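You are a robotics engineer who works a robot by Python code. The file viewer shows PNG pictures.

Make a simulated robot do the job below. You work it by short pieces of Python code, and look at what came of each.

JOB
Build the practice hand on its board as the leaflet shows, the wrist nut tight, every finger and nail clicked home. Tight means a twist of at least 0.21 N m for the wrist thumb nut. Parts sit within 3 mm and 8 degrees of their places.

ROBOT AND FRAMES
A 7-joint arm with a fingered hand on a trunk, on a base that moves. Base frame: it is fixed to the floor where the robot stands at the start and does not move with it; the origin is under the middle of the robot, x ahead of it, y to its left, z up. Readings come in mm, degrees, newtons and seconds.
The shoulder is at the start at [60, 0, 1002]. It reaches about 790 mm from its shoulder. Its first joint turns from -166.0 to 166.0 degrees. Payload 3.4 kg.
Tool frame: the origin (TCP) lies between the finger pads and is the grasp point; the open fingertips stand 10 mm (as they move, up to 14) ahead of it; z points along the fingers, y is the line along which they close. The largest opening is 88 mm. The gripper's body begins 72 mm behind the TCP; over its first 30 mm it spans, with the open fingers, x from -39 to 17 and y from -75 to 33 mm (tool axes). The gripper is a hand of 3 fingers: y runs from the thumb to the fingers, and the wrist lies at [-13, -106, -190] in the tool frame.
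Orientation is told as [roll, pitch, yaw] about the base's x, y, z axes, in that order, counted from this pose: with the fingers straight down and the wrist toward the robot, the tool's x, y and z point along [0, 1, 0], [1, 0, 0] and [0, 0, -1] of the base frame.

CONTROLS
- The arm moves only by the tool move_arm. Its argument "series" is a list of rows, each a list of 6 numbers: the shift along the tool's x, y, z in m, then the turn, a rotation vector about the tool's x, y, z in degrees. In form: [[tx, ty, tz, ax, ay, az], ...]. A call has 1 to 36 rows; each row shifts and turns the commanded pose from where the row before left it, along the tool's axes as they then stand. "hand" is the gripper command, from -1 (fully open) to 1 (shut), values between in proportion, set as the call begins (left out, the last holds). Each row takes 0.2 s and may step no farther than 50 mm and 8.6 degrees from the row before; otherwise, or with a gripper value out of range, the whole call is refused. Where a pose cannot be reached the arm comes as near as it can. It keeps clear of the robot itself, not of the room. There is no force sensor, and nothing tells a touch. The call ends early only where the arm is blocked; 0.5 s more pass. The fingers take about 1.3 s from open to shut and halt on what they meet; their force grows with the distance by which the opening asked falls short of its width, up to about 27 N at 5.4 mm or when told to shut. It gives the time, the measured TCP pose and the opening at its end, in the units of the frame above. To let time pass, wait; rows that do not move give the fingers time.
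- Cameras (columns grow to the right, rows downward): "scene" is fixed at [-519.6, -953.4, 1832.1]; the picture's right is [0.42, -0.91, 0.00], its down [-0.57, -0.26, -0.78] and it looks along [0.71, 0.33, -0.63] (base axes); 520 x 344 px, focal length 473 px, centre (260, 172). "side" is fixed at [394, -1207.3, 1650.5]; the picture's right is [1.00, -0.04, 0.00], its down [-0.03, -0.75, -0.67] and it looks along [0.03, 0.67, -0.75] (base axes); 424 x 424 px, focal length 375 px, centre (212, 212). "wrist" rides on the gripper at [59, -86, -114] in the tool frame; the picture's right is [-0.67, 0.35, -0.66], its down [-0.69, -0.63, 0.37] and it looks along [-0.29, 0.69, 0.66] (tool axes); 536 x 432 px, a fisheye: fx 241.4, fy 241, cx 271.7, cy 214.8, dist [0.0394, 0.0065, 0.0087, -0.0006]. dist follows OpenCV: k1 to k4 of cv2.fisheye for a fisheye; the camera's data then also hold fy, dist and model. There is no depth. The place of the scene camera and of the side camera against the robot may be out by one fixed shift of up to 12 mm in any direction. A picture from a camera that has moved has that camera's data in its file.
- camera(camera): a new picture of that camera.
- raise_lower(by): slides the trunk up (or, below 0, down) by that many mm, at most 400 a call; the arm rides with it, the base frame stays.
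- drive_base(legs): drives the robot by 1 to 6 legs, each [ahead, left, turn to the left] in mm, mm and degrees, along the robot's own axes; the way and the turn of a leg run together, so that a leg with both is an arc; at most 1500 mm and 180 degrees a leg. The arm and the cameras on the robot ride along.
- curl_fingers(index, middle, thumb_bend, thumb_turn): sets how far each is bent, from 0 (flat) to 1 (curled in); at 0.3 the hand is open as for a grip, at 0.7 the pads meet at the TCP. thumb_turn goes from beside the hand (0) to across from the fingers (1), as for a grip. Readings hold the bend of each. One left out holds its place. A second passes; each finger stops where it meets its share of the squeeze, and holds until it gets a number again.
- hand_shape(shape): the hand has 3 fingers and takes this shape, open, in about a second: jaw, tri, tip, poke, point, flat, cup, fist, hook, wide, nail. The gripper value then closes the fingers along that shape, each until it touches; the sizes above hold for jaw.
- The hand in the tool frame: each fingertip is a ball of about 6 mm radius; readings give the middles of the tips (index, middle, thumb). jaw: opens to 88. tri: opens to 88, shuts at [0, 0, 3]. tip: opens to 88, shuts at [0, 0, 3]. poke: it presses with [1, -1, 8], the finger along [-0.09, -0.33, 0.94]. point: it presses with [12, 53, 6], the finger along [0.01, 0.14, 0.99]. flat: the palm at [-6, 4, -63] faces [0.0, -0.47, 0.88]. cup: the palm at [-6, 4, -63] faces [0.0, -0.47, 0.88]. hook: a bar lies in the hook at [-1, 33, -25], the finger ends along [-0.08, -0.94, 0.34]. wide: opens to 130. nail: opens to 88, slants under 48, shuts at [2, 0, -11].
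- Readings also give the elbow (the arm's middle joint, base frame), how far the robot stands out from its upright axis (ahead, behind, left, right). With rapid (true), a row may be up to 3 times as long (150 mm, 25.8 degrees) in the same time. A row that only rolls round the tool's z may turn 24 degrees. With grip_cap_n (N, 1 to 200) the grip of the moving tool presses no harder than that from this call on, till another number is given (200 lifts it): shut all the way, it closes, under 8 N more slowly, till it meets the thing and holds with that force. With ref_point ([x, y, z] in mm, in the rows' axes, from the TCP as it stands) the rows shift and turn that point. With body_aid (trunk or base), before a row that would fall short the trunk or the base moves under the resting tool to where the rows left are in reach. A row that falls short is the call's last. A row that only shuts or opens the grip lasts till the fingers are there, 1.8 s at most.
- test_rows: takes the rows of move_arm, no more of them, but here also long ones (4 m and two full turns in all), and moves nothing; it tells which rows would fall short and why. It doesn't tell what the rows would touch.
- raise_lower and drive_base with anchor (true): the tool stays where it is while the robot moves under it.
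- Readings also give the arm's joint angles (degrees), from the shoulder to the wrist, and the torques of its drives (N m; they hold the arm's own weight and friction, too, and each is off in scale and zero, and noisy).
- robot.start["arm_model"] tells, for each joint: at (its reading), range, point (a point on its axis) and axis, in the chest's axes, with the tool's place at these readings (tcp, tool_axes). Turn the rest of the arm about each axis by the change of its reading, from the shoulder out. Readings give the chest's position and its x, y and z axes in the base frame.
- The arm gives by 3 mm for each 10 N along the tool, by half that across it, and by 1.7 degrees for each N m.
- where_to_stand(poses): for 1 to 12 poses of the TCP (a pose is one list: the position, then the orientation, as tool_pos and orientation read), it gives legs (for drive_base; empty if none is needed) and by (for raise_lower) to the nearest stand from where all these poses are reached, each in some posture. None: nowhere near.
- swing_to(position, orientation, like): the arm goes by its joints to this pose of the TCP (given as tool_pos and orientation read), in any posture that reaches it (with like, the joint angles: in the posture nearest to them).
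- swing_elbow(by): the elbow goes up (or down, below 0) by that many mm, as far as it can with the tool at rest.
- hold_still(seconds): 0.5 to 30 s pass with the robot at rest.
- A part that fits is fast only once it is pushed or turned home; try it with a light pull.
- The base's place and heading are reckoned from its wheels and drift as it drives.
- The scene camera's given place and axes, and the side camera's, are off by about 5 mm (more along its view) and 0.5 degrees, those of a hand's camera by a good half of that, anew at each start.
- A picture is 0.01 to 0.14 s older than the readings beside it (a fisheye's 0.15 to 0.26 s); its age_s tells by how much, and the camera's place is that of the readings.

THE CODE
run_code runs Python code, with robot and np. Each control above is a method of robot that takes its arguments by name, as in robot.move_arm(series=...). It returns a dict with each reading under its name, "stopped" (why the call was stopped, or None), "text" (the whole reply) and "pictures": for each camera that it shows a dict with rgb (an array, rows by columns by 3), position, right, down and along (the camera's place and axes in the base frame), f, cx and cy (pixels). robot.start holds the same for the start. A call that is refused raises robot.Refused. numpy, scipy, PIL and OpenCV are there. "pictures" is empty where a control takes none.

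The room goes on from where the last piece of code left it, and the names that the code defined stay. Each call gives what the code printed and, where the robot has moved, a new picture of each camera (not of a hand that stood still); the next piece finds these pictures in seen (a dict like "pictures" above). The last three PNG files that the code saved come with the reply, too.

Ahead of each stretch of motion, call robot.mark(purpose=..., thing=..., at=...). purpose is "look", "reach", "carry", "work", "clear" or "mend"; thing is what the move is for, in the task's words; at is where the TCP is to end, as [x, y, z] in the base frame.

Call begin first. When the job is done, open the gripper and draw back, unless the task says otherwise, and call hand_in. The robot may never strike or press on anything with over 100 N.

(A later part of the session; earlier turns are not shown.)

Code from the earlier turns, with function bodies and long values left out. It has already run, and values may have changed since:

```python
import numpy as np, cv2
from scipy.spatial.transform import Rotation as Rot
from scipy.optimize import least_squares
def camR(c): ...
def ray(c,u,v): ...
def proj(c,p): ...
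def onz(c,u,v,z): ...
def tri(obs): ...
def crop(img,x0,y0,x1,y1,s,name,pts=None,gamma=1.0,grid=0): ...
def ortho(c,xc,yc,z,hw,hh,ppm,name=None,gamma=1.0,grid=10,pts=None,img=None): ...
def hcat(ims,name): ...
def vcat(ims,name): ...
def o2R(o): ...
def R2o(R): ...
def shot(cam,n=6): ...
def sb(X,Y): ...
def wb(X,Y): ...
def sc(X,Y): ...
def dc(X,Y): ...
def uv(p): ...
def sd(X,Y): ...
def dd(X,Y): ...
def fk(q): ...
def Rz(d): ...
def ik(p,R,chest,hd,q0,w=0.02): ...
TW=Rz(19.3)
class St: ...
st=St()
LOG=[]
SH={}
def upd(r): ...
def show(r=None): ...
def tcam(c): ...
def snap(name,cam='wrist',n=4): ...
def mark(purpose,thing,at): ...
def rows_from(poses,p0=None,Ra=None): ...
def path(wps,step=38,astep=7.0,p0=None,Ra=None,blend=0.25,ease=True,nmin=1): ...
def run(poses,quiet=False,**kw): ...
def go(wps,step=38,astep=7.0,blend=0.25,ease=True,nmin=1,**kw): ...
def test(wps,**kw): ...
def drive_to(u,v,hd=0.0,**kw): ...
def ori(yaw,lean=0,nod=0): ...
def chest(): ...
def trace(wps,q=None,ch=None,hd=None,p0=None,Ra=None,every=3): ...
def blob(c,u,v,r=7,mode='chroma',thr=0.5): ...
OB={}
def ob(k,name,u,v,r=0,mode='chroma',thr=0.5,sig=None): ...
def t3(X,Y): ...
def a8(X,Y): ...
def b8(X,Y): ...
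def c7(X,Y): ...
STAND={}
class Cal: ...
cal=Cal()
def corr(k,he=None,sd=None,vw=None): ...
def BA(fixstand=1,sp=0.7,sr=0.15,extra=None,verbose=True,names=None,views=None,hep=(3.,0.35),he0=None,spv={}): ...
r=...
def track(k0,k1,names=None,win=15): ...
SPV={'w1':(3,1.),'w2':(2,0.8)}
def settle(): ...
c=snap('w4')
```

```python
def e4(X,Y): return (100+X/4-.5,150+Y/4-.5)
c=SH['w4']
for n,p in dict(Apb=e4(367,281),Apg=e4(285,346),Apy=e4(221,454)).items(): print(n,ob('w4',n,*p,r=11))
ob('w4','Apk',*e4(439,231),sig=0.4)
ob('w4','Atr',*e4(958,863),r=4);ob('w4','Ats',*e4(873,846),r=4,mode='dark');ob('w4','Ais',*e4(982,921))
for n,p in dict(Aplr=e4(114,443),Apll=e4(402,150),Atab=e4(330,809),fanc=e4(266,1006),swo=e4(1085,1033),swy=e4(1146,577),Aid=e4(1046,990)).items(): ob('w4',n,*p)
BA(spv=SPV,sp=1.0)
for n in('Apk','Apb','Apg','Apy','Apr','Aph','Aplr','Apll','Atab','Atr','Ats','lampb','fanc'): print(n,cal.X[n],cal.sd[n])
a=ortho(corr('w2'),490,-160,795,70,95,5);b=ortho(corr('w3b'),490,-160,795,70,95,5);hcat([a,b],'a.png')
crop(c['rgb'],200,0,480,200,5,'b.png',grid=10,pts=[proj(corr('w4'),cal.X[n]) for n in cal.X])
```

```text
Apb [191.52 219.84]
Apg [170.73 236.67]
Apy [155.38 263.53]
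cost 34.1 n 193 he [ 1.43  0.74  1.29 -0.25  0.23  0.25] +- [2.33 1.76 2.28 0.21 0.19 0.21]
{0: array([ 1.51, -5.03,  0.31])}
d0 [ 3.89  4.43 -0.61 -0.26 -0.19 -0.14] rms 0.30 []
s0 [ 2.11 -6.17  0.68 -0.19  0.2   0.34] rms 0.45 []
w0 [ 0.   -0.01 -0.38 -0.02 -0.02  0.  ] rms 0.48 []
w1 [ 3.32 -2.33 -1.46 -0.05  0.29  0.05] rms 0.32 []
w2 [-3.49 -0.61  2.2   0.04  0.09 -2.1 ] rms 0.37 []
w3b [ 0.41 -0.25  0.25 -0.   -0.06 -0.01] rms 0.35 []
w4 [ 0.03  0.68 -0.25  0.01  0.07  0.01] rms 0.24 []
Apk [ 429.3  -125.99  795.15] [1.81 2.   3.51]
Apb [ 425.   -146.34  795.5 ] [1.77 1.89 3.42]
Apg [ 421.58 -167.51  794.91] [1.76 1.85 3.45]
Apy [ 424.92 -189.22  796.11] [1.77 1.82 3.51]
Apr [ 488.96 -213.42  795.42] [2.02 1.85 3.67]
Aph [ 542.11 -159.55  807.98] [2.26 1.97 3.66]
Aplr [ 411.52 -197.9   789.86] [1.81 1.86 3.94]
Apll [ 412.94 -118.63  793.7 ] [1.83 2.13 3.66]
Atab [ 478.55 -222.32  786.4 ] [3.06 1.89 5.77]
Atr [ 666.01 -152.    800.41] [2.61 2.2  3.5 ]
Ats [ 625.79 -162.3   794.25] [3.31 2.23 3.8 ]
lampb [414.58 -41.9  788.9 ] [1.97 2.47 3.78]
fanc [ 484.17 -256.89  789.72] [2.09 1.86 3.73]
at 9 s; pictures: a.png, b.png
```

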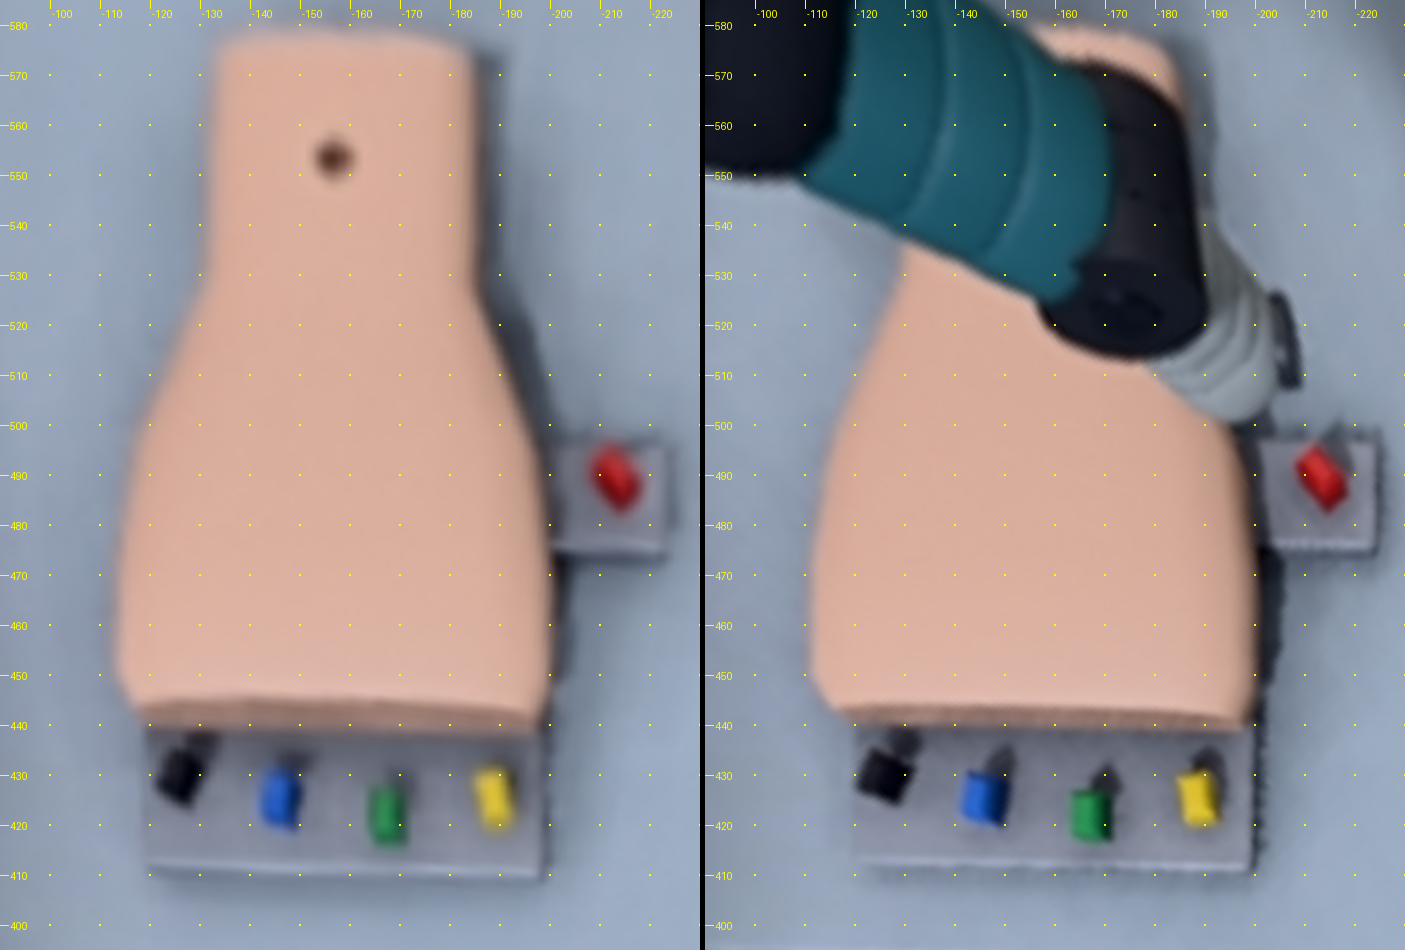

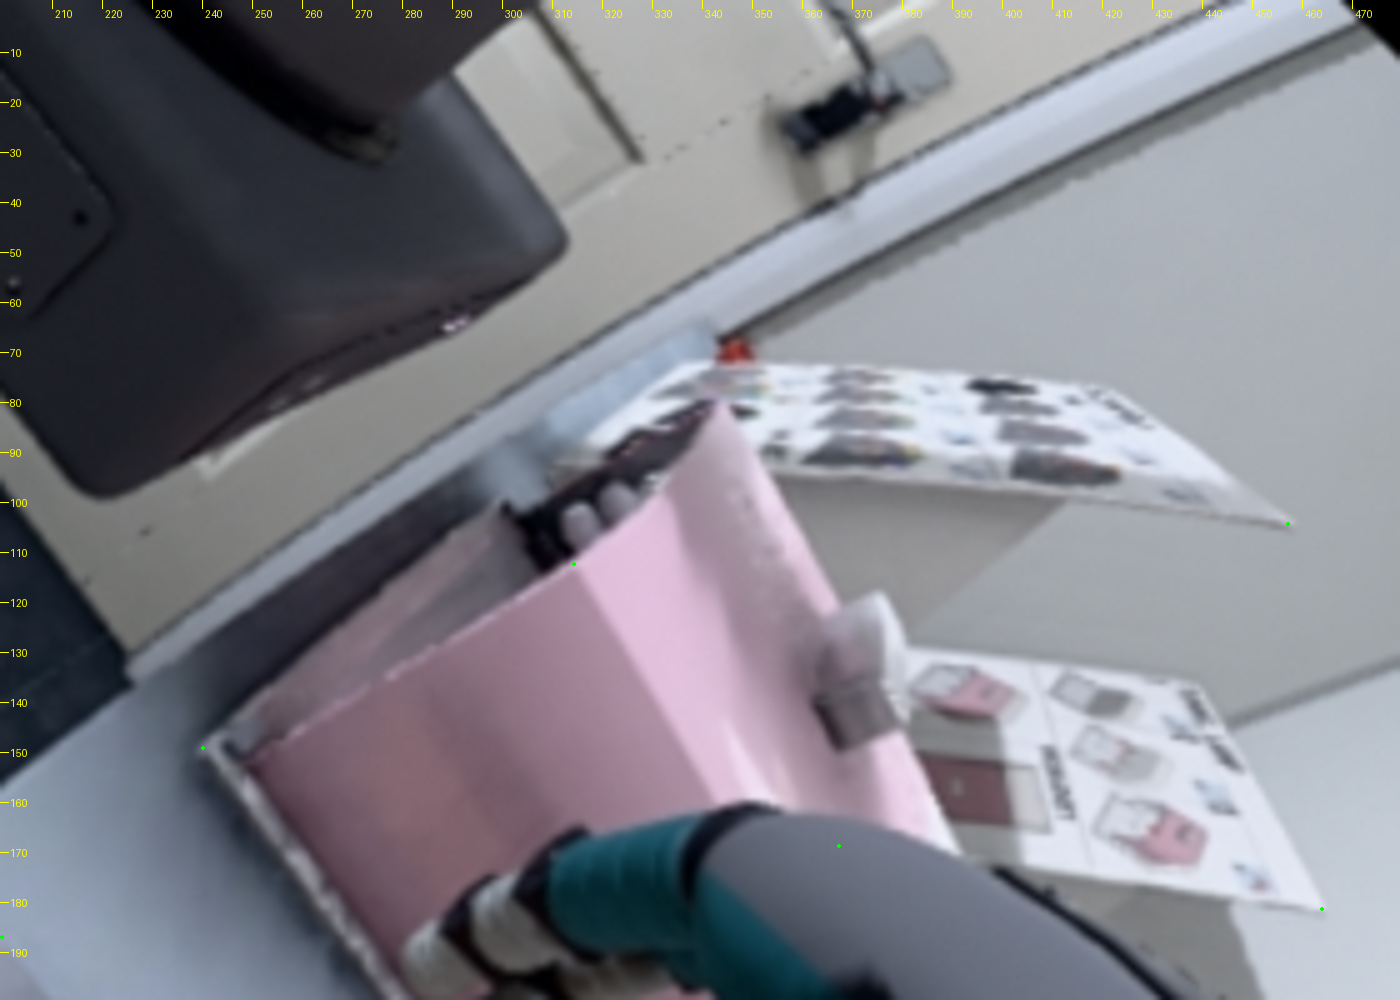

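```python
lib6=r'''
CMD=[]
def fkpose(r):
    a,b,_,_=fk(np.array(r['joint angles']));Rc=np.array(r['chest axes']).T
    return TW@(Rc@a+r['chest position']),TW@Rc@b
def resync(): st.cp=st.p.copy();st.cR=st.R.copy()
def run(poses,quiet=False,**kw):
    rows=rows_from(poses,st.cp,st.cR)
    for i in range(0,len(rows),36):
        r=upd(robot.move_arm(series=rows[i:i+36],**kw))
        if r['stopped']: break
    if r['stopped']: print(r['text']);resync()
    else: st.cp,st.cR=poses[-1][0].copy(),poses[-1][1].copy()
    CMD.append((st.cp.copy(),st.cR.copy(),st.p.copy(),st.R.copy()))
    if not quiet: show();print('   read-cmd',st.p-st.cp,Rot.from_matrix(st.R@st.cR.T).as_rotvec(degrees=True))
    return r
def go(wps,step=38,astep=7.0,blend=0.25,ease=True,nmin=1,rest=0,**kw):
    ps=path(wps,step,astep,p0=st.cp,Ra=st.cR,blend=blend,ease=ease,nmin=nmin)
    return run(ps+[ps[-1]]*rest,**kw)
def grip(h,**kw): return run([(st.cp,st.cR)],hand=h,**kw)
def snap(name,cam='wrist',n=4):
    c=tcam(shot(cam,n)); c['p']=st.p.copy(); c['R']=st.R.copy(); c['r']=LOG[-1]; c['cp']=st.cp.copy();c['cR']=st.cR.copy(); SH[name]=c
    if cam=='wrist': STAND[name]=st.stand
    return c
'''
open('lib6.py','w').write(lib6);exec(lib6)
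st.stand=1
st.cp=np.array([379.4,-253.9,1054.4])+[85.43,97.91,-215.7];st.cR=ori(90.5,8)
SH['w4']['cp']=st.cp.copy();SH['w4']['cR']=st.cR.copy()
go([([467,-157.3,798],ori(89.2,8))],step=20,rest=2)
c=snap('w5');crop(c['rgb'],100,120,420,432,4,'a.png',grid=10,pts=[proj(corr('w5'),cal.X[n]) for n in cal.X])
```

```text
t 10.5 stop None p [ 468.25 -156.53  796.5 ] o [-7.9  0.  89.2] w 105.3 wide bend [0.24, 0.24, 0.0, 1.0]
   q [  62.1   36.5    1.4  100.7   24.    74.4 -164.8] elbow [ 334.94  -59.65 1190.4 ] base [185.28  99.95] 0.9 chest z 1001.4 tq [-0.07, -9.39, 0.65, -4.03, 0.17, 0.28, -0.02]
   read-cmd [ 1.25  0.77 -1.5 ] [0.  0.1 0. ]
at 11 s; pictures: scene, wrist, side, a.png
```

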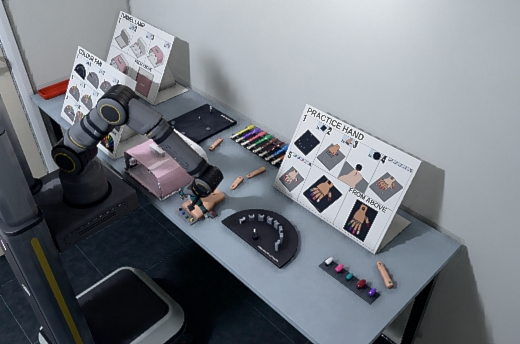

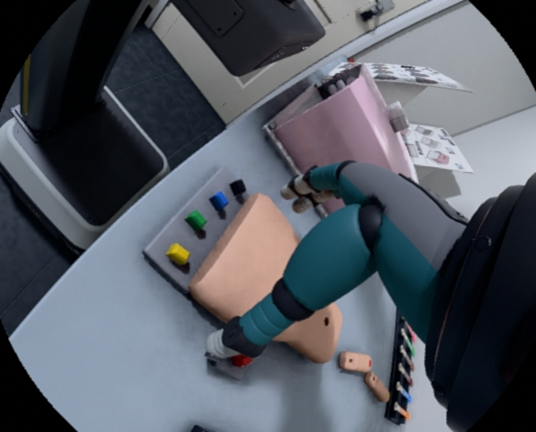

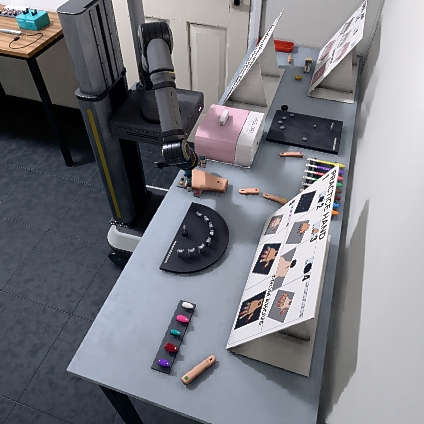

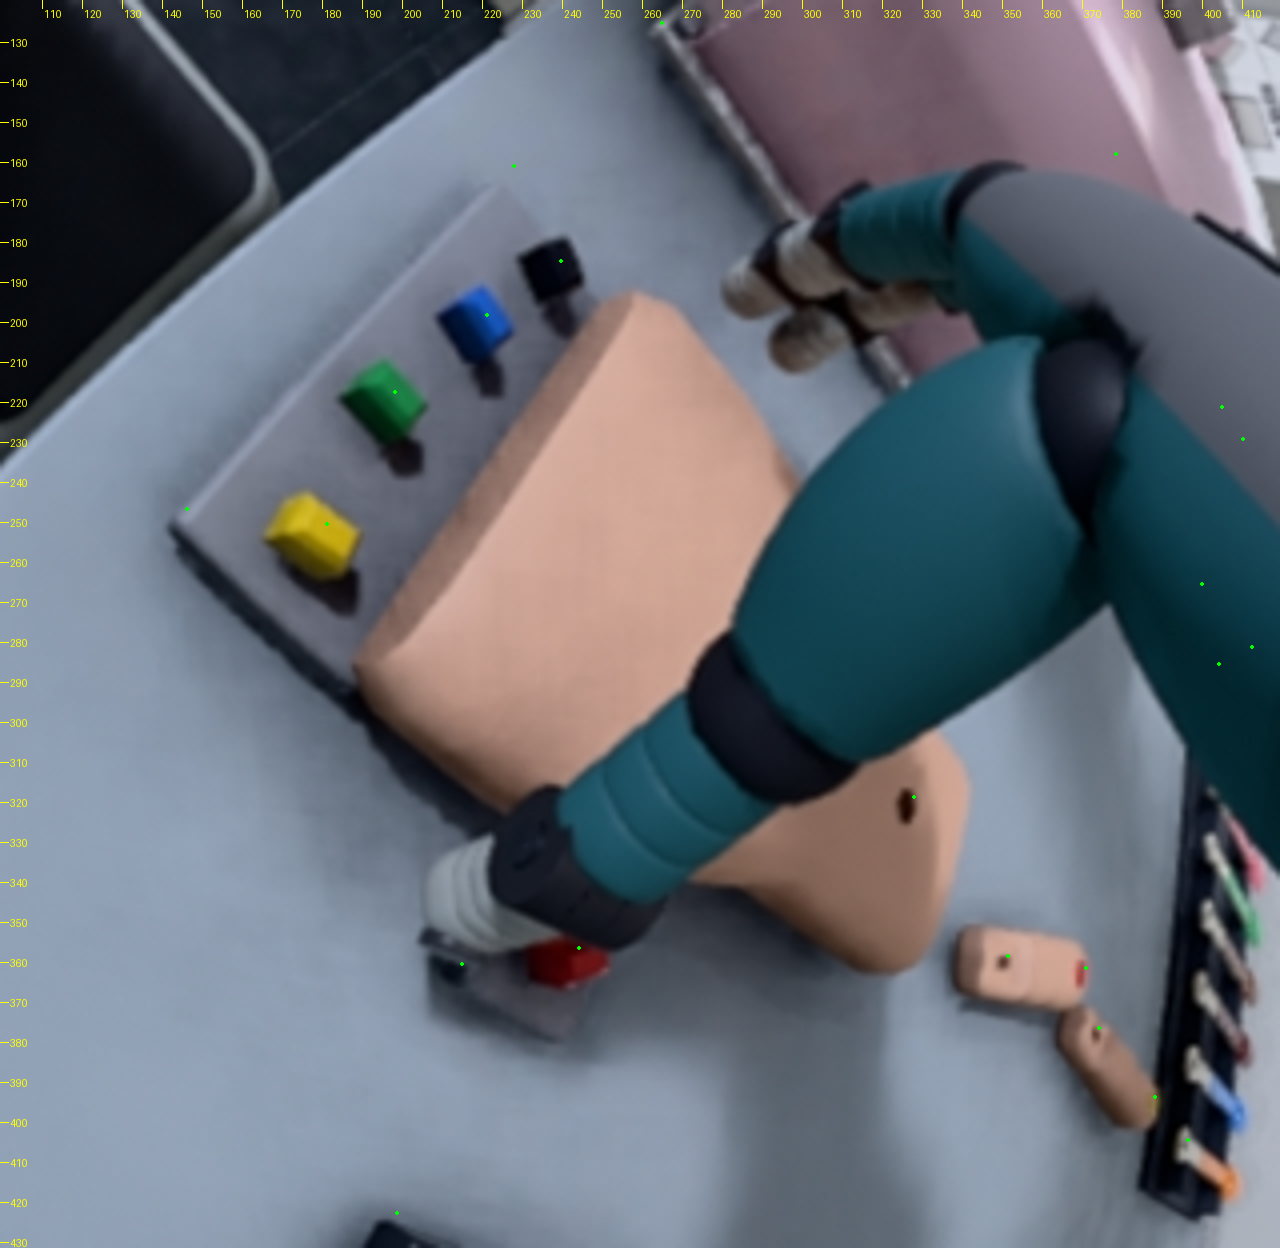

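```python
def e5(X,Y): return (100+X/4-.5,120+Y/4-.5)
for n,p in dict(Apb=e5(476,326),Apg=e5(384,403),Apy=e5(312,536)).items(): print(n,ob('w5',n,*p,r=14))
ob('w5','Apk',*e5(551,272),sig=0.4)
ob('w5','Atr',*e5(1081,973),sig=0.4);ob('w5','Ats',*e5(1003,962),r=3,mode='dark');ob('w5','Ais',*e5(1096,1034));ob('w5','Aph',*e5(906,805),r=6,mode='dark')
for n,p in dict(Aplr=e5(172,522),Apll=e5(498,184),fanc=e5(384,1219),swo=e5(1185,1143),lampb=e5(651,31)).items(): ob('w5',n,*p)
ob('w4','fanr',200+1288/5-.5,523/5-.5);ob('w4','tunr',200+1323/5-.5,909/5-.5);ob('w4','lampb',200+200/5-.5,747/5-.5)
BA(spv=SPV,sp=1.0)
for n in('Apk','Apb','Apg','Apy','Apr','Aph','Aplr','Apll','Atab','Atr','Ats','lampb','fanc'): print(n,cal.X[n],cal.sd[n])
SH['w3b']['cp']=np.array([379.4,-253.9,1054.4])+[74.99,95.68,-170.1];SH['w3b']['cR']=ori(90,8)
for k in('w3b','w4','w5'):
    c=SH[k];cc=corr(k);print(k,'vis-cmd',c['cR'].T@(cc['position']-c['cp']),'vis-read',c['cR'].T@(cc['position']-c['p']),'vis-fk',c['cR'].T@(cc['position']-fkpose(c['r'])[0]),'given-cmd',c['cR'].T@(c['position']-c['cp']))
print(st.r['fingertips'])
cc=corr('w5');tips=[st.cp+st.cR@np.array(t) for t in st.r['fingertips']];print(tips,proj(cc,np.array(tips)))
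```

```text
Apb [218.74 200.95]
Apg [195.68 220.5 ]
Apy [178.09 253.84]
cost 41.1 n 225 he [ 1.54  0.76  1.58 -0.28  0.2   0.24] +- [2.32 1.74 2.27 0.2  0.19 0.21]
{0: array([ 1.11, -5.36,  0.31])}
d0 [ 4.02  3.16 -0.08 -0.28 -0.22 -0.17] rms 0.31 []
s0 [ 1.38 -7.47  1.12 -0.21  0.18  0.35] rms 0.47 []
w0 [ 0.   -0.01 -0.32 -0.03 -0.03  0.  ] rms 0.50 []
w1 [ 3.41 -2.35 -1.15 -0.09  0.31  0.03] rms 0.35 []
w2 [-3.66 -0.83  2.14  0.02  0.09 -2.1 ] rms 0.37 []
w3b [ 0.43 -0.67 -0.18 -0.04 -0.07 -0.01] rms 0.39 []
w4 [ 0.04  0.26 -0.81 -0.04  0.04 -0.01] rms 0.28 []
w5 [0.   0.93 0.9  0.07 0.06 0.02] rms 0.32 []
Apk [ 429.75 -126.05  793.8 ] [1.75 1.91 3.26]
Apb [ 425.34 -146.6   794.54] [1.72 1.82 3.22]
Apg [ 421.92 -167.85  794.12] [1.71 1.79 3.24]
Apy [ 425.26 -189.51  794.86] [1.72 1.77 3.29]
Apr [ 489.42 -213.83  794.44] [1.97 1.8  3.52]
Aph [ 542.78 -159.9   806.97] [1.95 1.9  3.21]
Aplr [ 411.73 -198.27  788.35] [1.74 1.82 3.63]
Apll [ 413.76 -117.75  790.17] [1.77 2.05 3.4 ]
Atab [ 478.93 -222.76  785.55] [3.02 1.84 5.65]
Atr [ 666.65 -152.33  799.54] [2.47 2.14 3.34]
Ats [ 625.66 -162.96  793.93] [2.72 2.1  3.41]
lampb [414.82 -41.44 786.82] [1.86 2.24 3.35]
fanc [ 485.09 -257.43  787.73] [2.01 1.81 3.46]
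w3b vis-cmd [  57.95  -82.23 -112.94] vis-read [  57.03  -83.22 -113.52] vis-fk [  57.64  -83.9  -113.28] given-cmd [  60.36  -82.71 -113.5 ]
w4 vis-cmd [  57.57  -84.82 -112.56] vis-read [  58.35  -83.76 -112.27] vis-fk [  58.09  -83.99 -113.46] given-cmd [  59.5   -86.23 -113.69]
w5 vis-cmd [  55.85  -82.9  -113.44] vis-read [  56.87  -83.69 -115.1 ] vis-fk [  58.24  -83.93 -115.26] given-cmd [  57.97  -84.99 -112.87]
[[4.3, 58.7, -3.1], [-8.8, 59.5, -2.3], [-0.4, -60.1, -4.7]]
[array([463.13, -98.54, 800.47]), array([476.22, -97.92, 801.5 ]), array([ 465.9 , -217.39,  802.71])] [[285.58 197.08]
 [296.03 208.5 ]
 [218.32 348.12]]
at 11 s; pictures: none, as the robot has not moved
```

```python
lib7=r'''
RN=Rot.from_matrix(np.array([[-0.6701,-0.6855,-0.2847],[0.3477,-0.6287,0.6956],[-0.6558,0.3671,0.6596]])).as_matrix();PN=np.array([59.,-86,-114])
def usefk(c):
    if 'given' not in c: c['given']=(c['position'].copy(),camR(c))
    p,R=fkpose(c['r']);c['fp'],c['fR']=p,R
    c['position']=p+R@PN;c['right'],c['down'],c['along']=(R@RN).T
_snap0=snap
def snap(name,cam='wrist',n=4):
    c=_snap0(name,cam,n)
    if cam=='wrist': usefk(c)
    return c
def toolcam(k=None):
    c=dict(SH[k or 'w5']);c['position']=PN+RN@cal.he[:3];c['right'],c['down'],c['along']=(RN@Rot.from_rotvec(cal.he[3:],degrees=True).as_matrix()).T;return c
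def toolpose(c):
    t=toolcam();R=camR(c)@camR(t).T;return c['position']-R@t['position'],R
def now(): return fkpose(st.r)
'''
open('lib7.py','w').write(lib7);exec(lib7)
for k in STAND: usefk(SH[k])
BA(spv=SPV,sp=0.5,sr=0.08)
for n in('Apk','Apb','Apg','Apy','Apr','Aph','Aplr','Apll','Atab','Atr','Ats','lampb','fanc'): print(n,cal.X[n],cal.sd[n])
print(proj(toolcam(),np.array(st.r['fingertips'])),toolcam()['position'])
grip(1.0);settle();print(st.r['fingertips'])
c=snap('w6');crop(c['rgb'],100,120,420,432,4,'a.png',grid=10,pts=list(proj(toolcam(),np.array(st.r['fingertips'])))+[o['w5'][0] for o in OB.values() if 'w5' in o])
```

```text
cost 43.1 n 225 he [ 1.3   0.54  1.84 -0.32  0.16  0.21] +- [2.29 1.7  2.26 0.19 0.17 0.19]
{0: array([-1.13, -6.96,  0.36])}
d0 [ 5.52 -0.11  1.81 -0.27 -0.28 -0.18] rms 0.33 []
s0 [  0.45 -11.21   2.68  -0.2    0.14   0.37] rms 0.47 []
w0 [-0.   -0.   -0.07 -0.01 -0.01  0.  ] rms 0.50 []
w1 [ 2.2  -2.71  0.69 -0.05  0.25 -0.11] rms 0.35 []
w2 [-3.   -0.21  2.37  0.01  0.08 -1.98] rms 0.36 []
w3b [ 0.21 -0.01 -0.39 -0.02 -0.01  0.01] rms 0.40 []
w4 [ 0.2  -0.25 -0.53 -0.04 -0.01 -0.  ] rms 0.30 []
w5 [-0.3   0.37  0.81  0.05  0.02 -0.01] rms 0.37 []
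Apk [ 431.19 -125.95  792.28] [1.63 1.81 3.1 ]
Apb [ 426.77 -146.64  793.  ] [1.6  1.73 3.06]
Apg [ 423.33 -168.06  792.58] [1.6  1.7  3.09]
Apy [ 426.7  -189.88  793.36] [1.6  1.67 3.15]
Apr [ 491.29 -214.36  792.98] [1.85 1.7  3.41]
Aph [ 544.78 -160.07  805.67] [1.79 1.8  3.06]
Aplr [ 413.08 -198.7   786.8 ] [1.63 1.73 3.5 ]
Apll [ 415.06 -117.65  788.7 ] [1.66 1.96 3.26]
Atab [ 480.94 -223.35  783.66] [2.93 1.74 5.56]
Atr [ 669.09 -152.51  798.39] [2.26 2.04 3.18]
Ats [ 628.08 -163.13  792.65] [2.51 2.   3.24]
lampb [416.09 -40.92 785.44] [1.74 2.13 3.16]
fanc [ 486.95 -258.22  786.21] [1.89 1.71 3.35]
[[287.56 196.34]
 [297.83 207.7 ]
 [221.74 345.51]] [  57.24  -84.61 -113.44]
t 12.1 stop None p [ 468.85 -156.43  796.6 ] o [-8.   0.1 89.2] w 79.3 wide bend [0.34, 0.35, 0.34, 0.97]
   q [  62.1   36.4    1.3  100.7   24.    74.4 -164.8] elbow [ 332.16  -57.76 1188.8 ] base [185.28  99.95] 0.9 chest z 1001.5 tq [-0.83, -8.8, 0.6, -2.77, 0.16, 0.37, 0.06]
   read-cmd [ 1.85  0.87 -1.4 ] [-0.1  0.   0. ]
[[5.2, 44.1, 4.3], [-9.9, 43.2, 3.7], [-0.2, -48.7, 1.4]]
at 13 s; pictures: scene, wrist, side, a.png
```

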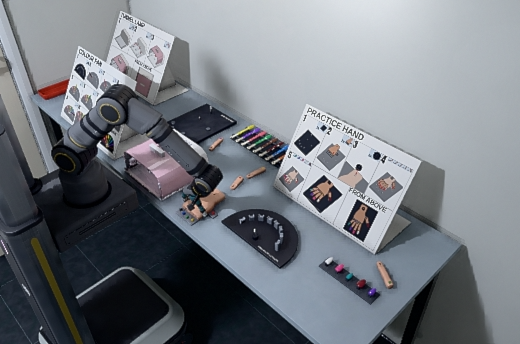

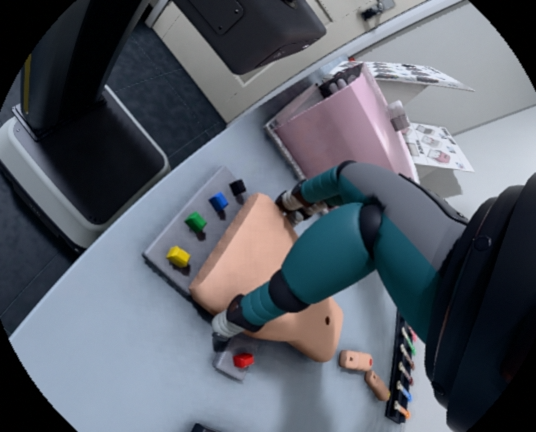

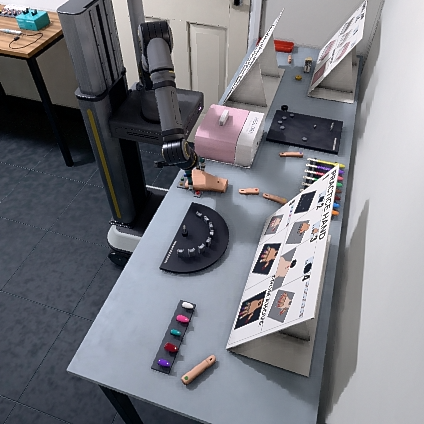

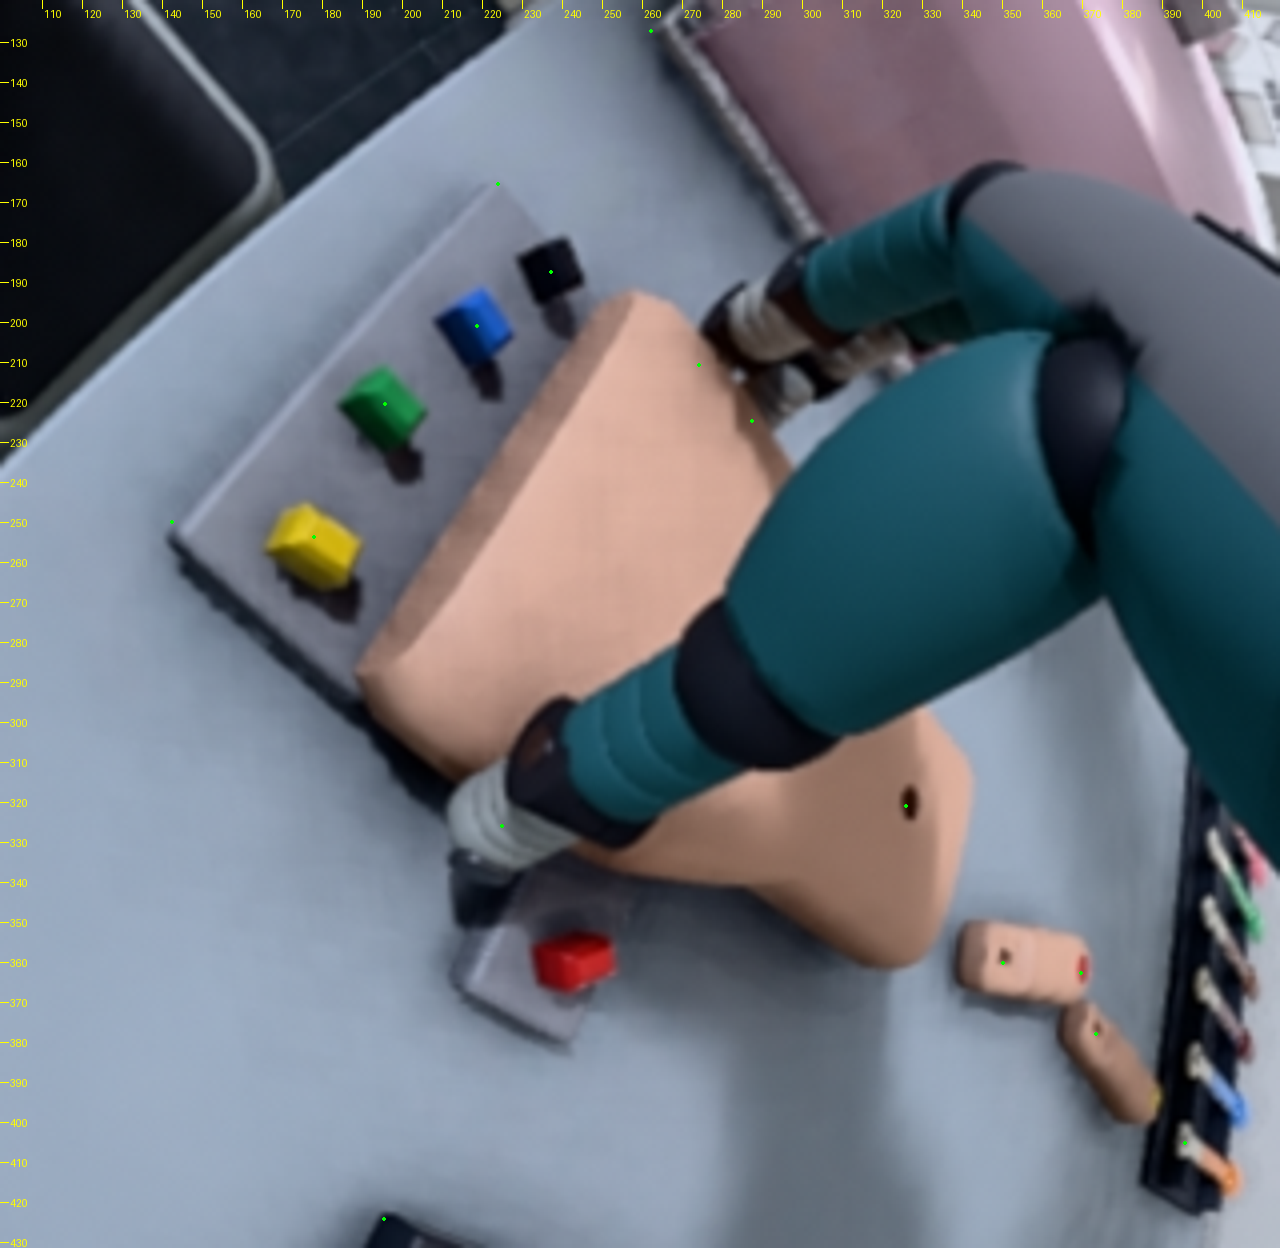

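```python
def seeat(p,R,X):
    t=toolcam();return proj(t,(np.array(X,float)-p)@R)
BP=np.array([[875,246,828],[875,246,796],[812,246,804],[910,132,792],[913,321,792],[780,170,796],[690,200,796],[712,290,796]])
for p in([640,-90,930],[690,20,925],[720,100,915],[750,170,900],[780,225,885]):
    print(p,seeat(np.array(p),ori(90,8),BP).round().tolist())
mark('carry','palm',[797,246,810])
go([([470,-157.3,845],None),([560,-140,925],None),([650,-70,932],ori(90,8))],step=34,rest=2)
settle()
c=snap('w7');crop(c['rgb'],60,0,460,432,3,'a.png',grid=20,gamma=0.8,pts=[o['w5'][0] for n,o in OB.items() if 'w5' in o and n.startswith('Ap')]+list(proj(corr('w7'),BP)))
```

```text
[640, -90, 930] [[345.0, 220.0], [333.0, 223.0], [323.0, 202.0], [330.0, 271.0], [343.0, 215.0], [304.0, 215.0], [283.0, 170.0], [301.0, 158.0]]
[690, 20, 925] [[329.0, 239.0], [314.0, 242.0], [300.0, 217.0], [306.0, 303.0], [328.0, 230.0], [272.0, 235.0], [244.0, 179.0], [273.0, 162.0]]
[720, 100, 915] [[316.0, 260.0], [299.0, 263.0], [281.0, 236.0], [287.0, 338.0], [318.0, 246.0], [242.0, 261.0], [206.0, 193.0], [248.0, 169.0]]
[750, 170, 900] [[301.0, 285.0], [282.0, 287.0], [258.0, 256.0], [265.0, 378.0], [308.0, 263.0], [204.0, 292.0], [157.0, 206.0], [218.0, 174.0]]
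[780, 225, 885] [[284.0, 310.0], [261.0, 310.0], [229.0, 275.0], [239.0, 417.0], [296.0, 278.0], [155.0, 323.0], [95.0, 216.0], [180.0, 174.0]]
t 15.2 stop None p [649.16 -69.23 930.9 ] o [-7.9  0.  89.8] w 79.3 wide bend [0.35, 0.36, 0.32, 0.98]
   q [  43.2   34.5   10.2   76.5   28.8   85.9 -131.7] elbow [ 379.06  -13.79 1198.6 ] base [185.28  99.95] 0.9 chest z 1003.2 tq [0.21, -11.43, 1.19, -5.29, 0.6, 0.21, -0.06]
   read-cmd [-0.84  0.77 -1.1 ] [ 0.   0.1 -0.2]
at 16 s; pictures: scene, wrist, side, a.png
```

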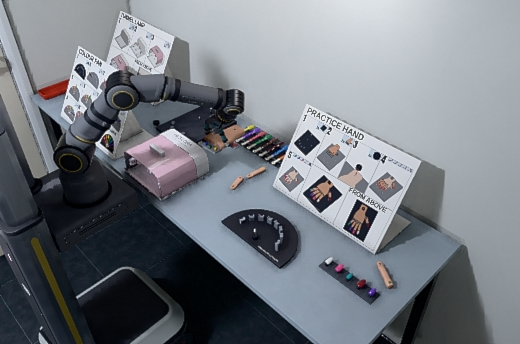

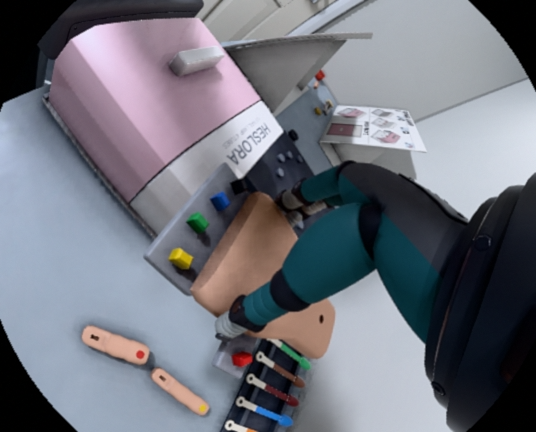

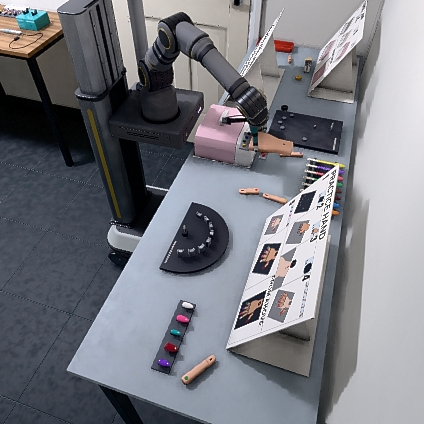

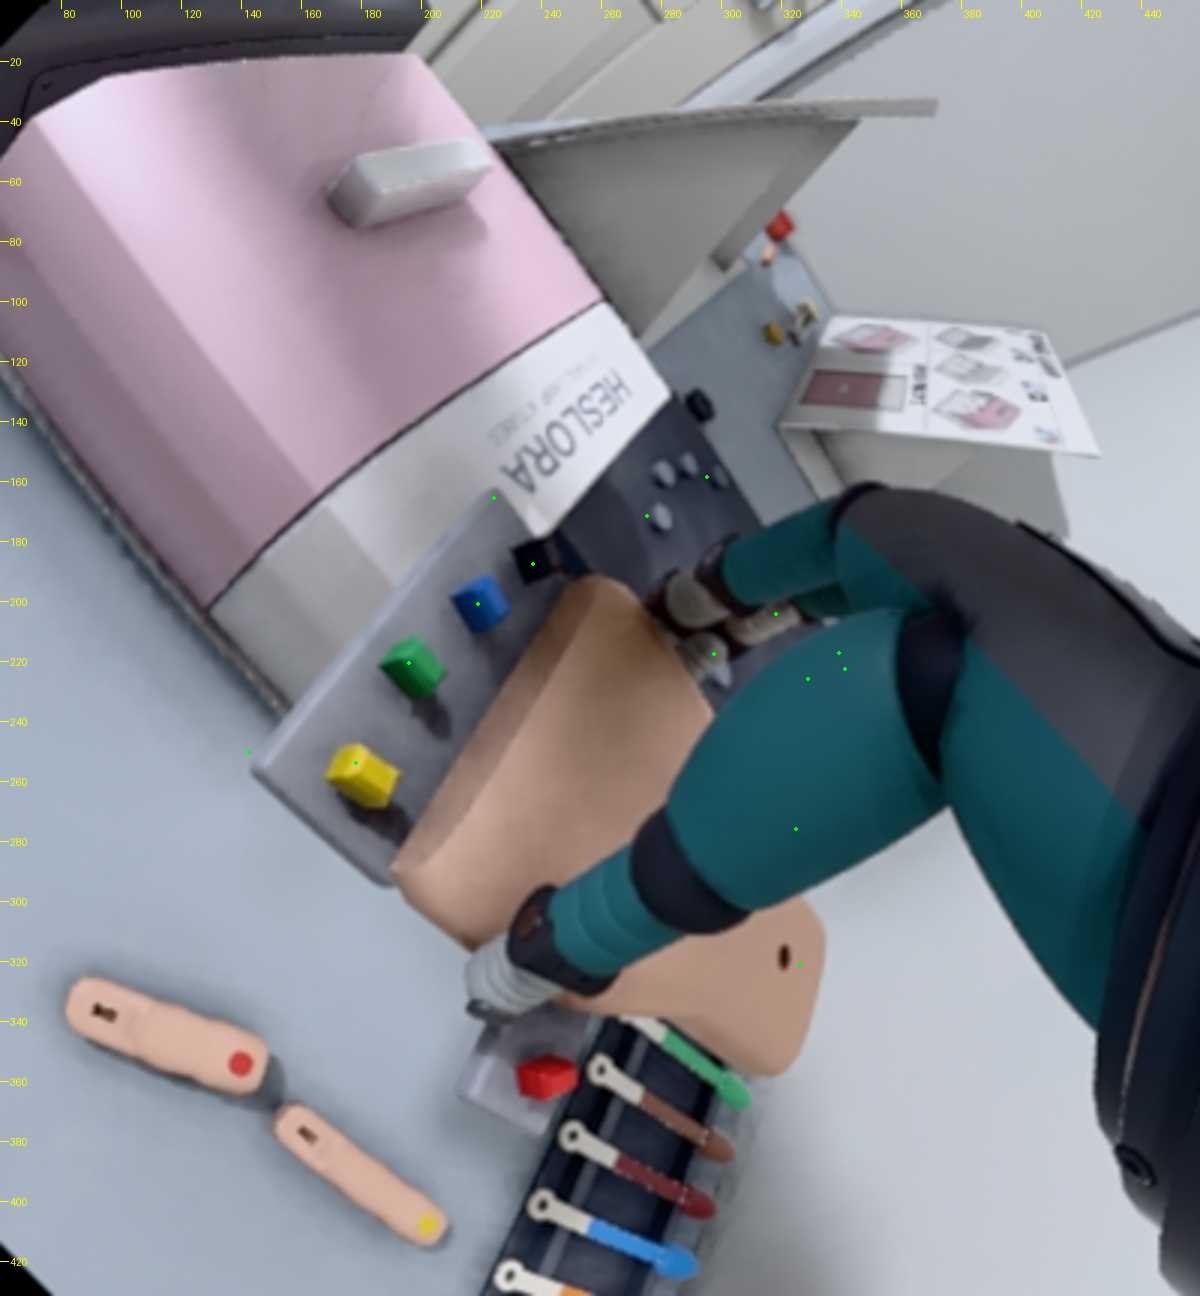

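```python
def e7(X,Y): return (60+X/3-.5,Y/3-.5)
ob('w7','Atr',*e7(240,1064),r=7);ob('w7','Ats',*e7(104,1013),r=7,mode='dark');ob('w7','Ais',*e7(307,1136),r=6,mode='dark');ob('w7','Aid',*e7(428,1225),r=6)
ob('w7','swo',*e7(508,1276),r=3,mode='dark');ob('w7','tunr',*e7(1101,457));ob('w7','fanr',*e7(937,116));ob('w7','Anut',*e7(699,405),r=8,mode='dark')
ob('w7','lampb',42.5,97.5,sig=1);ob('w7','lamph',*e7(34,117),sig=1)
BA(spv=SPV,sp=0.6,sr=0.08)
for n in('Apk','Apb','Apg','Apy','Apr','Aph','Aplr','Apll','Atab','Atr','Ats','Aid','Ais','lampb','fanc','bpin','boardrb','boardlb','fanr'): print(n,cal.X[n],cal.sd[n])
a=crop(SH['w6']['rgb'],130,150,350,390,4,None,grid=10,gamma=0.8);b=crop(SH['w7']['rgb'],130,150,350,390,4,None,grid=10,gamma=0.8);hcat([a,b],'a.png')
crop(SH['w7']['rgb'],30,50,360,200,4,'b.png',grid=10,gamma=0.8)
ortho(corr('w7'),700,-160,797,40,100,7,'c.png')
```

```text
cost 62.8 n 245 he [ 0.42  1.2   1.71 -0.15  0.26  0.01] +- [2.28 1.68 2.25 0.15 0.13 0.14]
{0: array([-1.27, -6.98,  0.33])}
d0 [ 7.94 -0.49  5.57 -0.35 -0.4   0.02] rms 0.38 []
s0 [ -0.28 -14.94   6.24  -0.26   0.07   0.53] rms 0.51 []
w0 [-0.   -0.   -0.09 -0.02 -0.01  0.  ] rms 0.50 []
w1 [ 1.54 -2.44  0.39 -0.06  0.14 -0.13] rms 0.39 []
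w2 [-3.09  0.1   2.43 -0.04  0.1  -2.02] rms 0.43 []
w3b [ 0.15  0.08 -0.36 -0.02  0.   -0.01] rms 0.45 []
w4 [ 0.27 -0.04 -0.58 -0.05  0.01 -0.02] rms 0.35 []
w5 [-0.15  0.57  0.86  0.05  0.04 -0.01] rms 0.39 []
w7 [-0.08 -0.47 -0.1   0.02 -0.04  0.06] rms 1.31 [('Anut', [1.2, -0.5]), ('fanr', [0.1, -2.8])]
Apk [ 431.12 -126.05  791.65] [1.59 1.77 3.05]
Apb [ 426.79 -146.74  792.28] [1.58 1.69 3.  ]
Apg [ 423.44 -168.18  791.76] [1.58 1.67 3.03]
Apy [ 426.92 -190.01  792.44] [1.59 1.66 3.08]
Apr [ 491.71 -214.32  792.23] [1.81 1.68 3.32]
Aph [ 545.01 -159.78  805.25] [1.71 1.73 2.98]
Aplr [ 413.31 -198.89  785.82] [1.62 1.71 3.43]
Apll [ 414.95 -117.81  788.06] [1.62 1.92 3.21]
Atab [ 481.33 -223.35  782.94] [2.89 1.73 5.43]
Atr [ 670.52 -151.49  797.61] [1.78 1.83 3.  ]
Ats [ 627.43 -162.82  792.91] [1.74 1.78 2.97]
Aid [ 765.03 -169.65  796.34] [2.17 1.97 3.23]
Ais [ 705.65 -160.1   792.85] [1.88 1.88 3.07]
lampb [415.55 -41.37 785.33] [1.64 1.93 3.06]
fanc [ 487.43 -258.27  785.54] [1.86 1.7  3.27]
bpin [809.3  235.67 807.79] [3.25 3.64 3.74]
boardrb [907.12 123.62 796.5 ] [3.3  3.18 3.63]
boardlb [909.83 310.26 799.2 ] [3.66 4.11 3.89]
fanr [ 576.03  269.26 1046.2 ] [2.48 4.13 3.19]
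at 16 s; pictures: a.png, b.png, c.png
```

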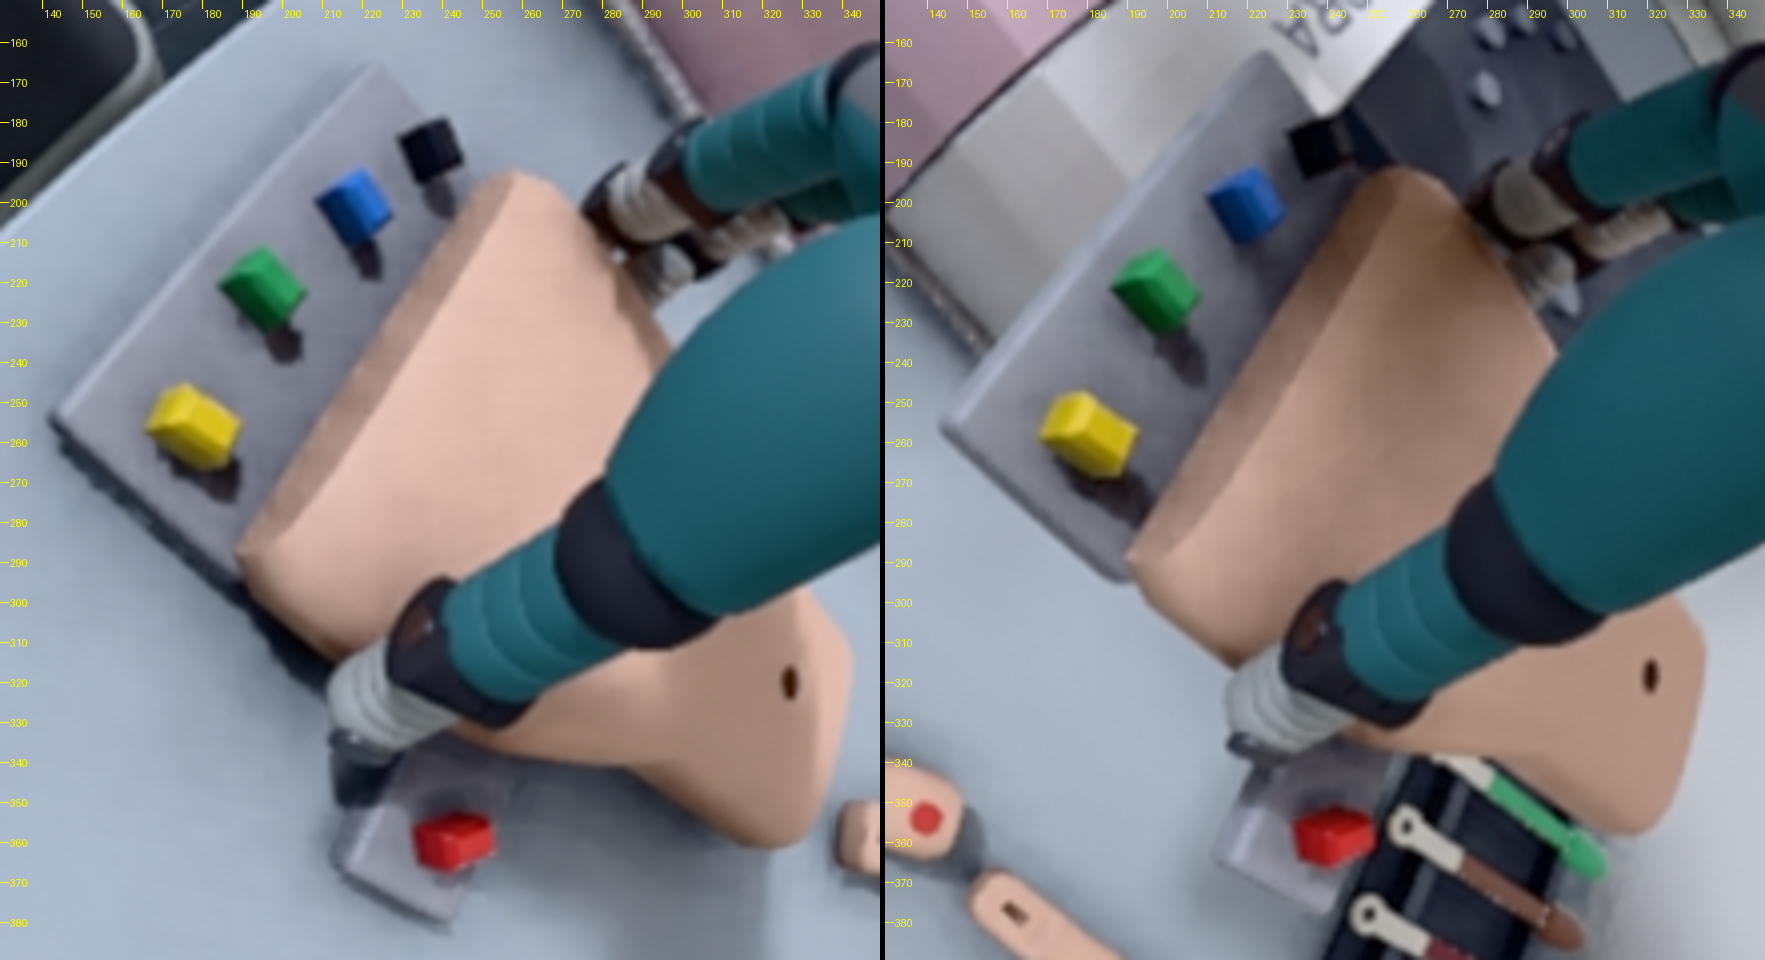

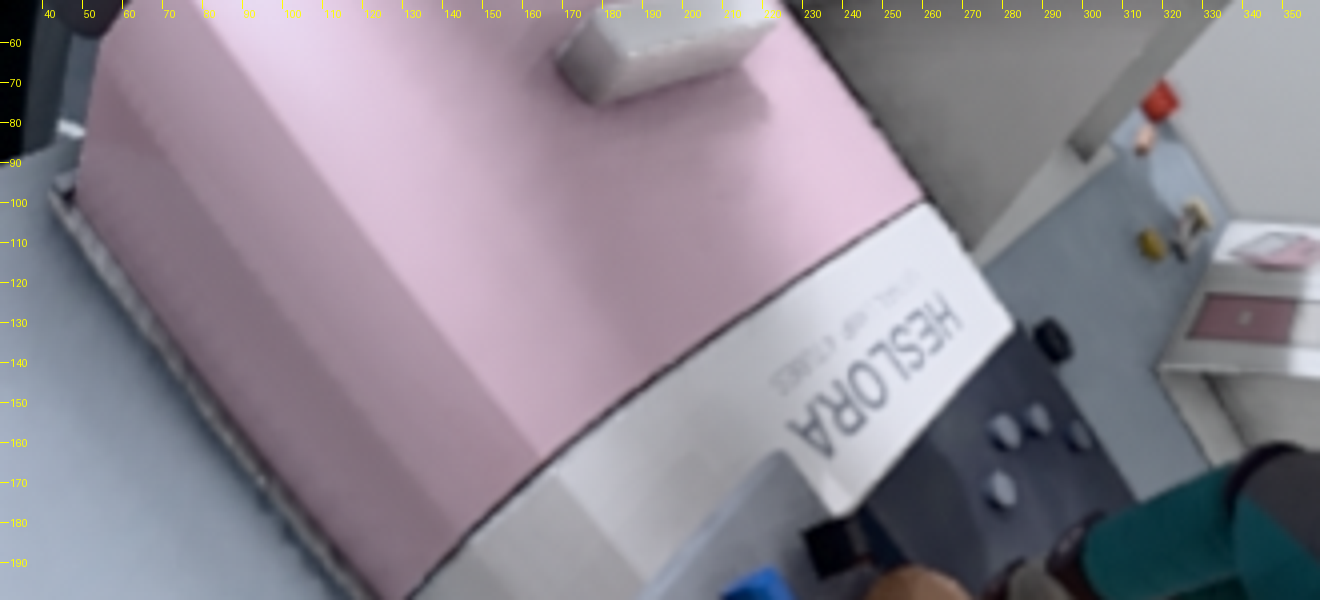

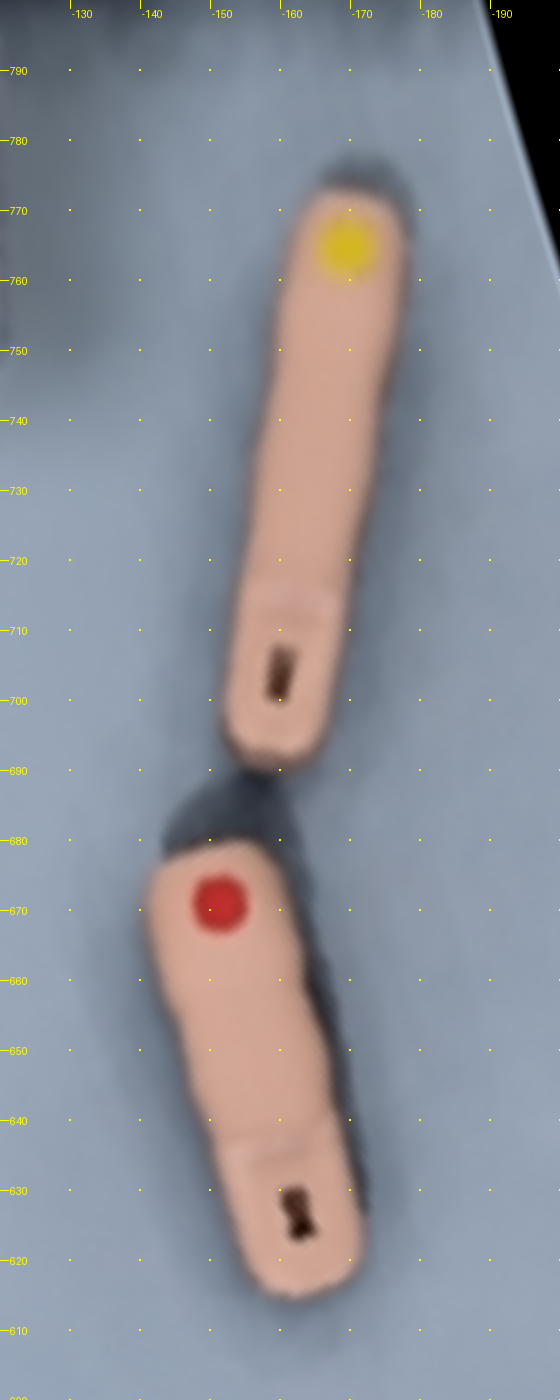

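```python
OB['fanr'].pop('w7')
def pnp(c,X,UV,x0=None,sig=None,ctr=None):
    """rigid move (about ctr) of the points X that fits pixels UV"""
    X=np.array(X,float);ctr=X.mean(0) if ctr is None else np.array(ctr,float);sig=np.ones(len(X)) if sig is None else np.array(sig)
    def T(x,P): return (np.array(P)-ctr)@Rot.from_rotvec(x[3:],degrees=True).as_matrix().T+ctr+x[:3]
    s=least_squares(lambda x:((proj(c,T(x,X))-UV)/sig[:,None]).ravel(),np.zeros(6) if x0 is None else x0)
    return s.x,(lambda P:T(s.x,P)),(proj(c,T(s.x,X))-UV),np.sqrt(np.diag(np.linalg.pinv(s.jac.T@s.jac)))
def f6(X,Y): return np.array((130+X/4-.5,150+Y/4-.5))
PALM=['Apk','Apb','Apg','Apy','Apr','Aph']
g6=dict(Apk=f6(431,151),Apb=f6(355,207),Apg=f6(262,290),Apy=f6(192,427),Apr=f6(454,841),Aph=f6(790,683))
g7=dict(Apk=f6(1317-885,147),Apb=f6(1246-885,206),Apg=f6(1156-885,291),Apy=f6(1088-885,434),Apr=f6(1334-885,837),Aph=f6(1650-885,676))
def palmpx(k,g):
    c=SH[k];o={}
    for n in PALM:
        if n=='Apk': o[n]=g[n]
        elif n=='Aph': o[n]=blob(c,*g[n],6,'dark')
        else: o[n]=blob(c,*g[n],14,{'Apb':(-1,0,1),'Apg':(-.5,1,-.5),'Apy':(.5,.5,-1),'Apr':(1,-.5,-.5)}[n],thr=0.3)
    return o
XP=np.array([cal.X[n] for n in PALM])
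for k,g in(('w6',g6),('w7',g7)):
    o=palmpx(k,g);c=corr(k);p,R=toolpose(c);p6,R6=toolpose(corr('w6'))
    X0=(XP-p6)@R6@R.T+p
    x,T,e,sd=pnp(c,X0,np.array([o[n] for n in PALM]),sig=[.5,.25,.25,.25,.25,.2],ctr=p);print(k,x,sd,e.round(1).tolist(),[np.round(o[n]-g[n],1).tolist() for n in PALM]);print('hole rel TCP',T(X0)[5]-p,R2o(R))
```

```text
w6 [-0.65 -1.35  1.83  0.4   0.81  1.04] [0.12 0.14 0.22 0.24 0.16 0.11] [[1.0, -1.5], [-0.5, 0.6], [0.1, -0.1], [0.3, -0.1], [-0.2, 0.2], [0.0, -0.1]] [[0.0, 0.0], [1.7, -1.7], [0.8, -1.2], [0.8, -0.5], [0.1, 0.2], [-0.1, 0.1]]
hole rel TCP [75.16 -3.64  8.86] [-7.91  0.16 89.21]
w7 [-0.15 -0.96  0.34  0.18  4.53  2.34] [0.13 0.15 0.23 0.23 0.16 0.11] [[1.0, -1.1], [-0.2, 0.4], [-0.2, -0.0], [0.2, -0.1], [0.0, 0.1], [-0.0, 0.0]] [[0.0, 0.0], [0.8, -1.2], [0.5, -0.7], [0.3, -0.3], [0.0, 0.2], [0.2, 0.0]]
hole rel TCP [75.99 -0.8   2.4 ] [-7.89 -0.08 89.76]
at 16 s; pictures: none, as the robot has not moved
```

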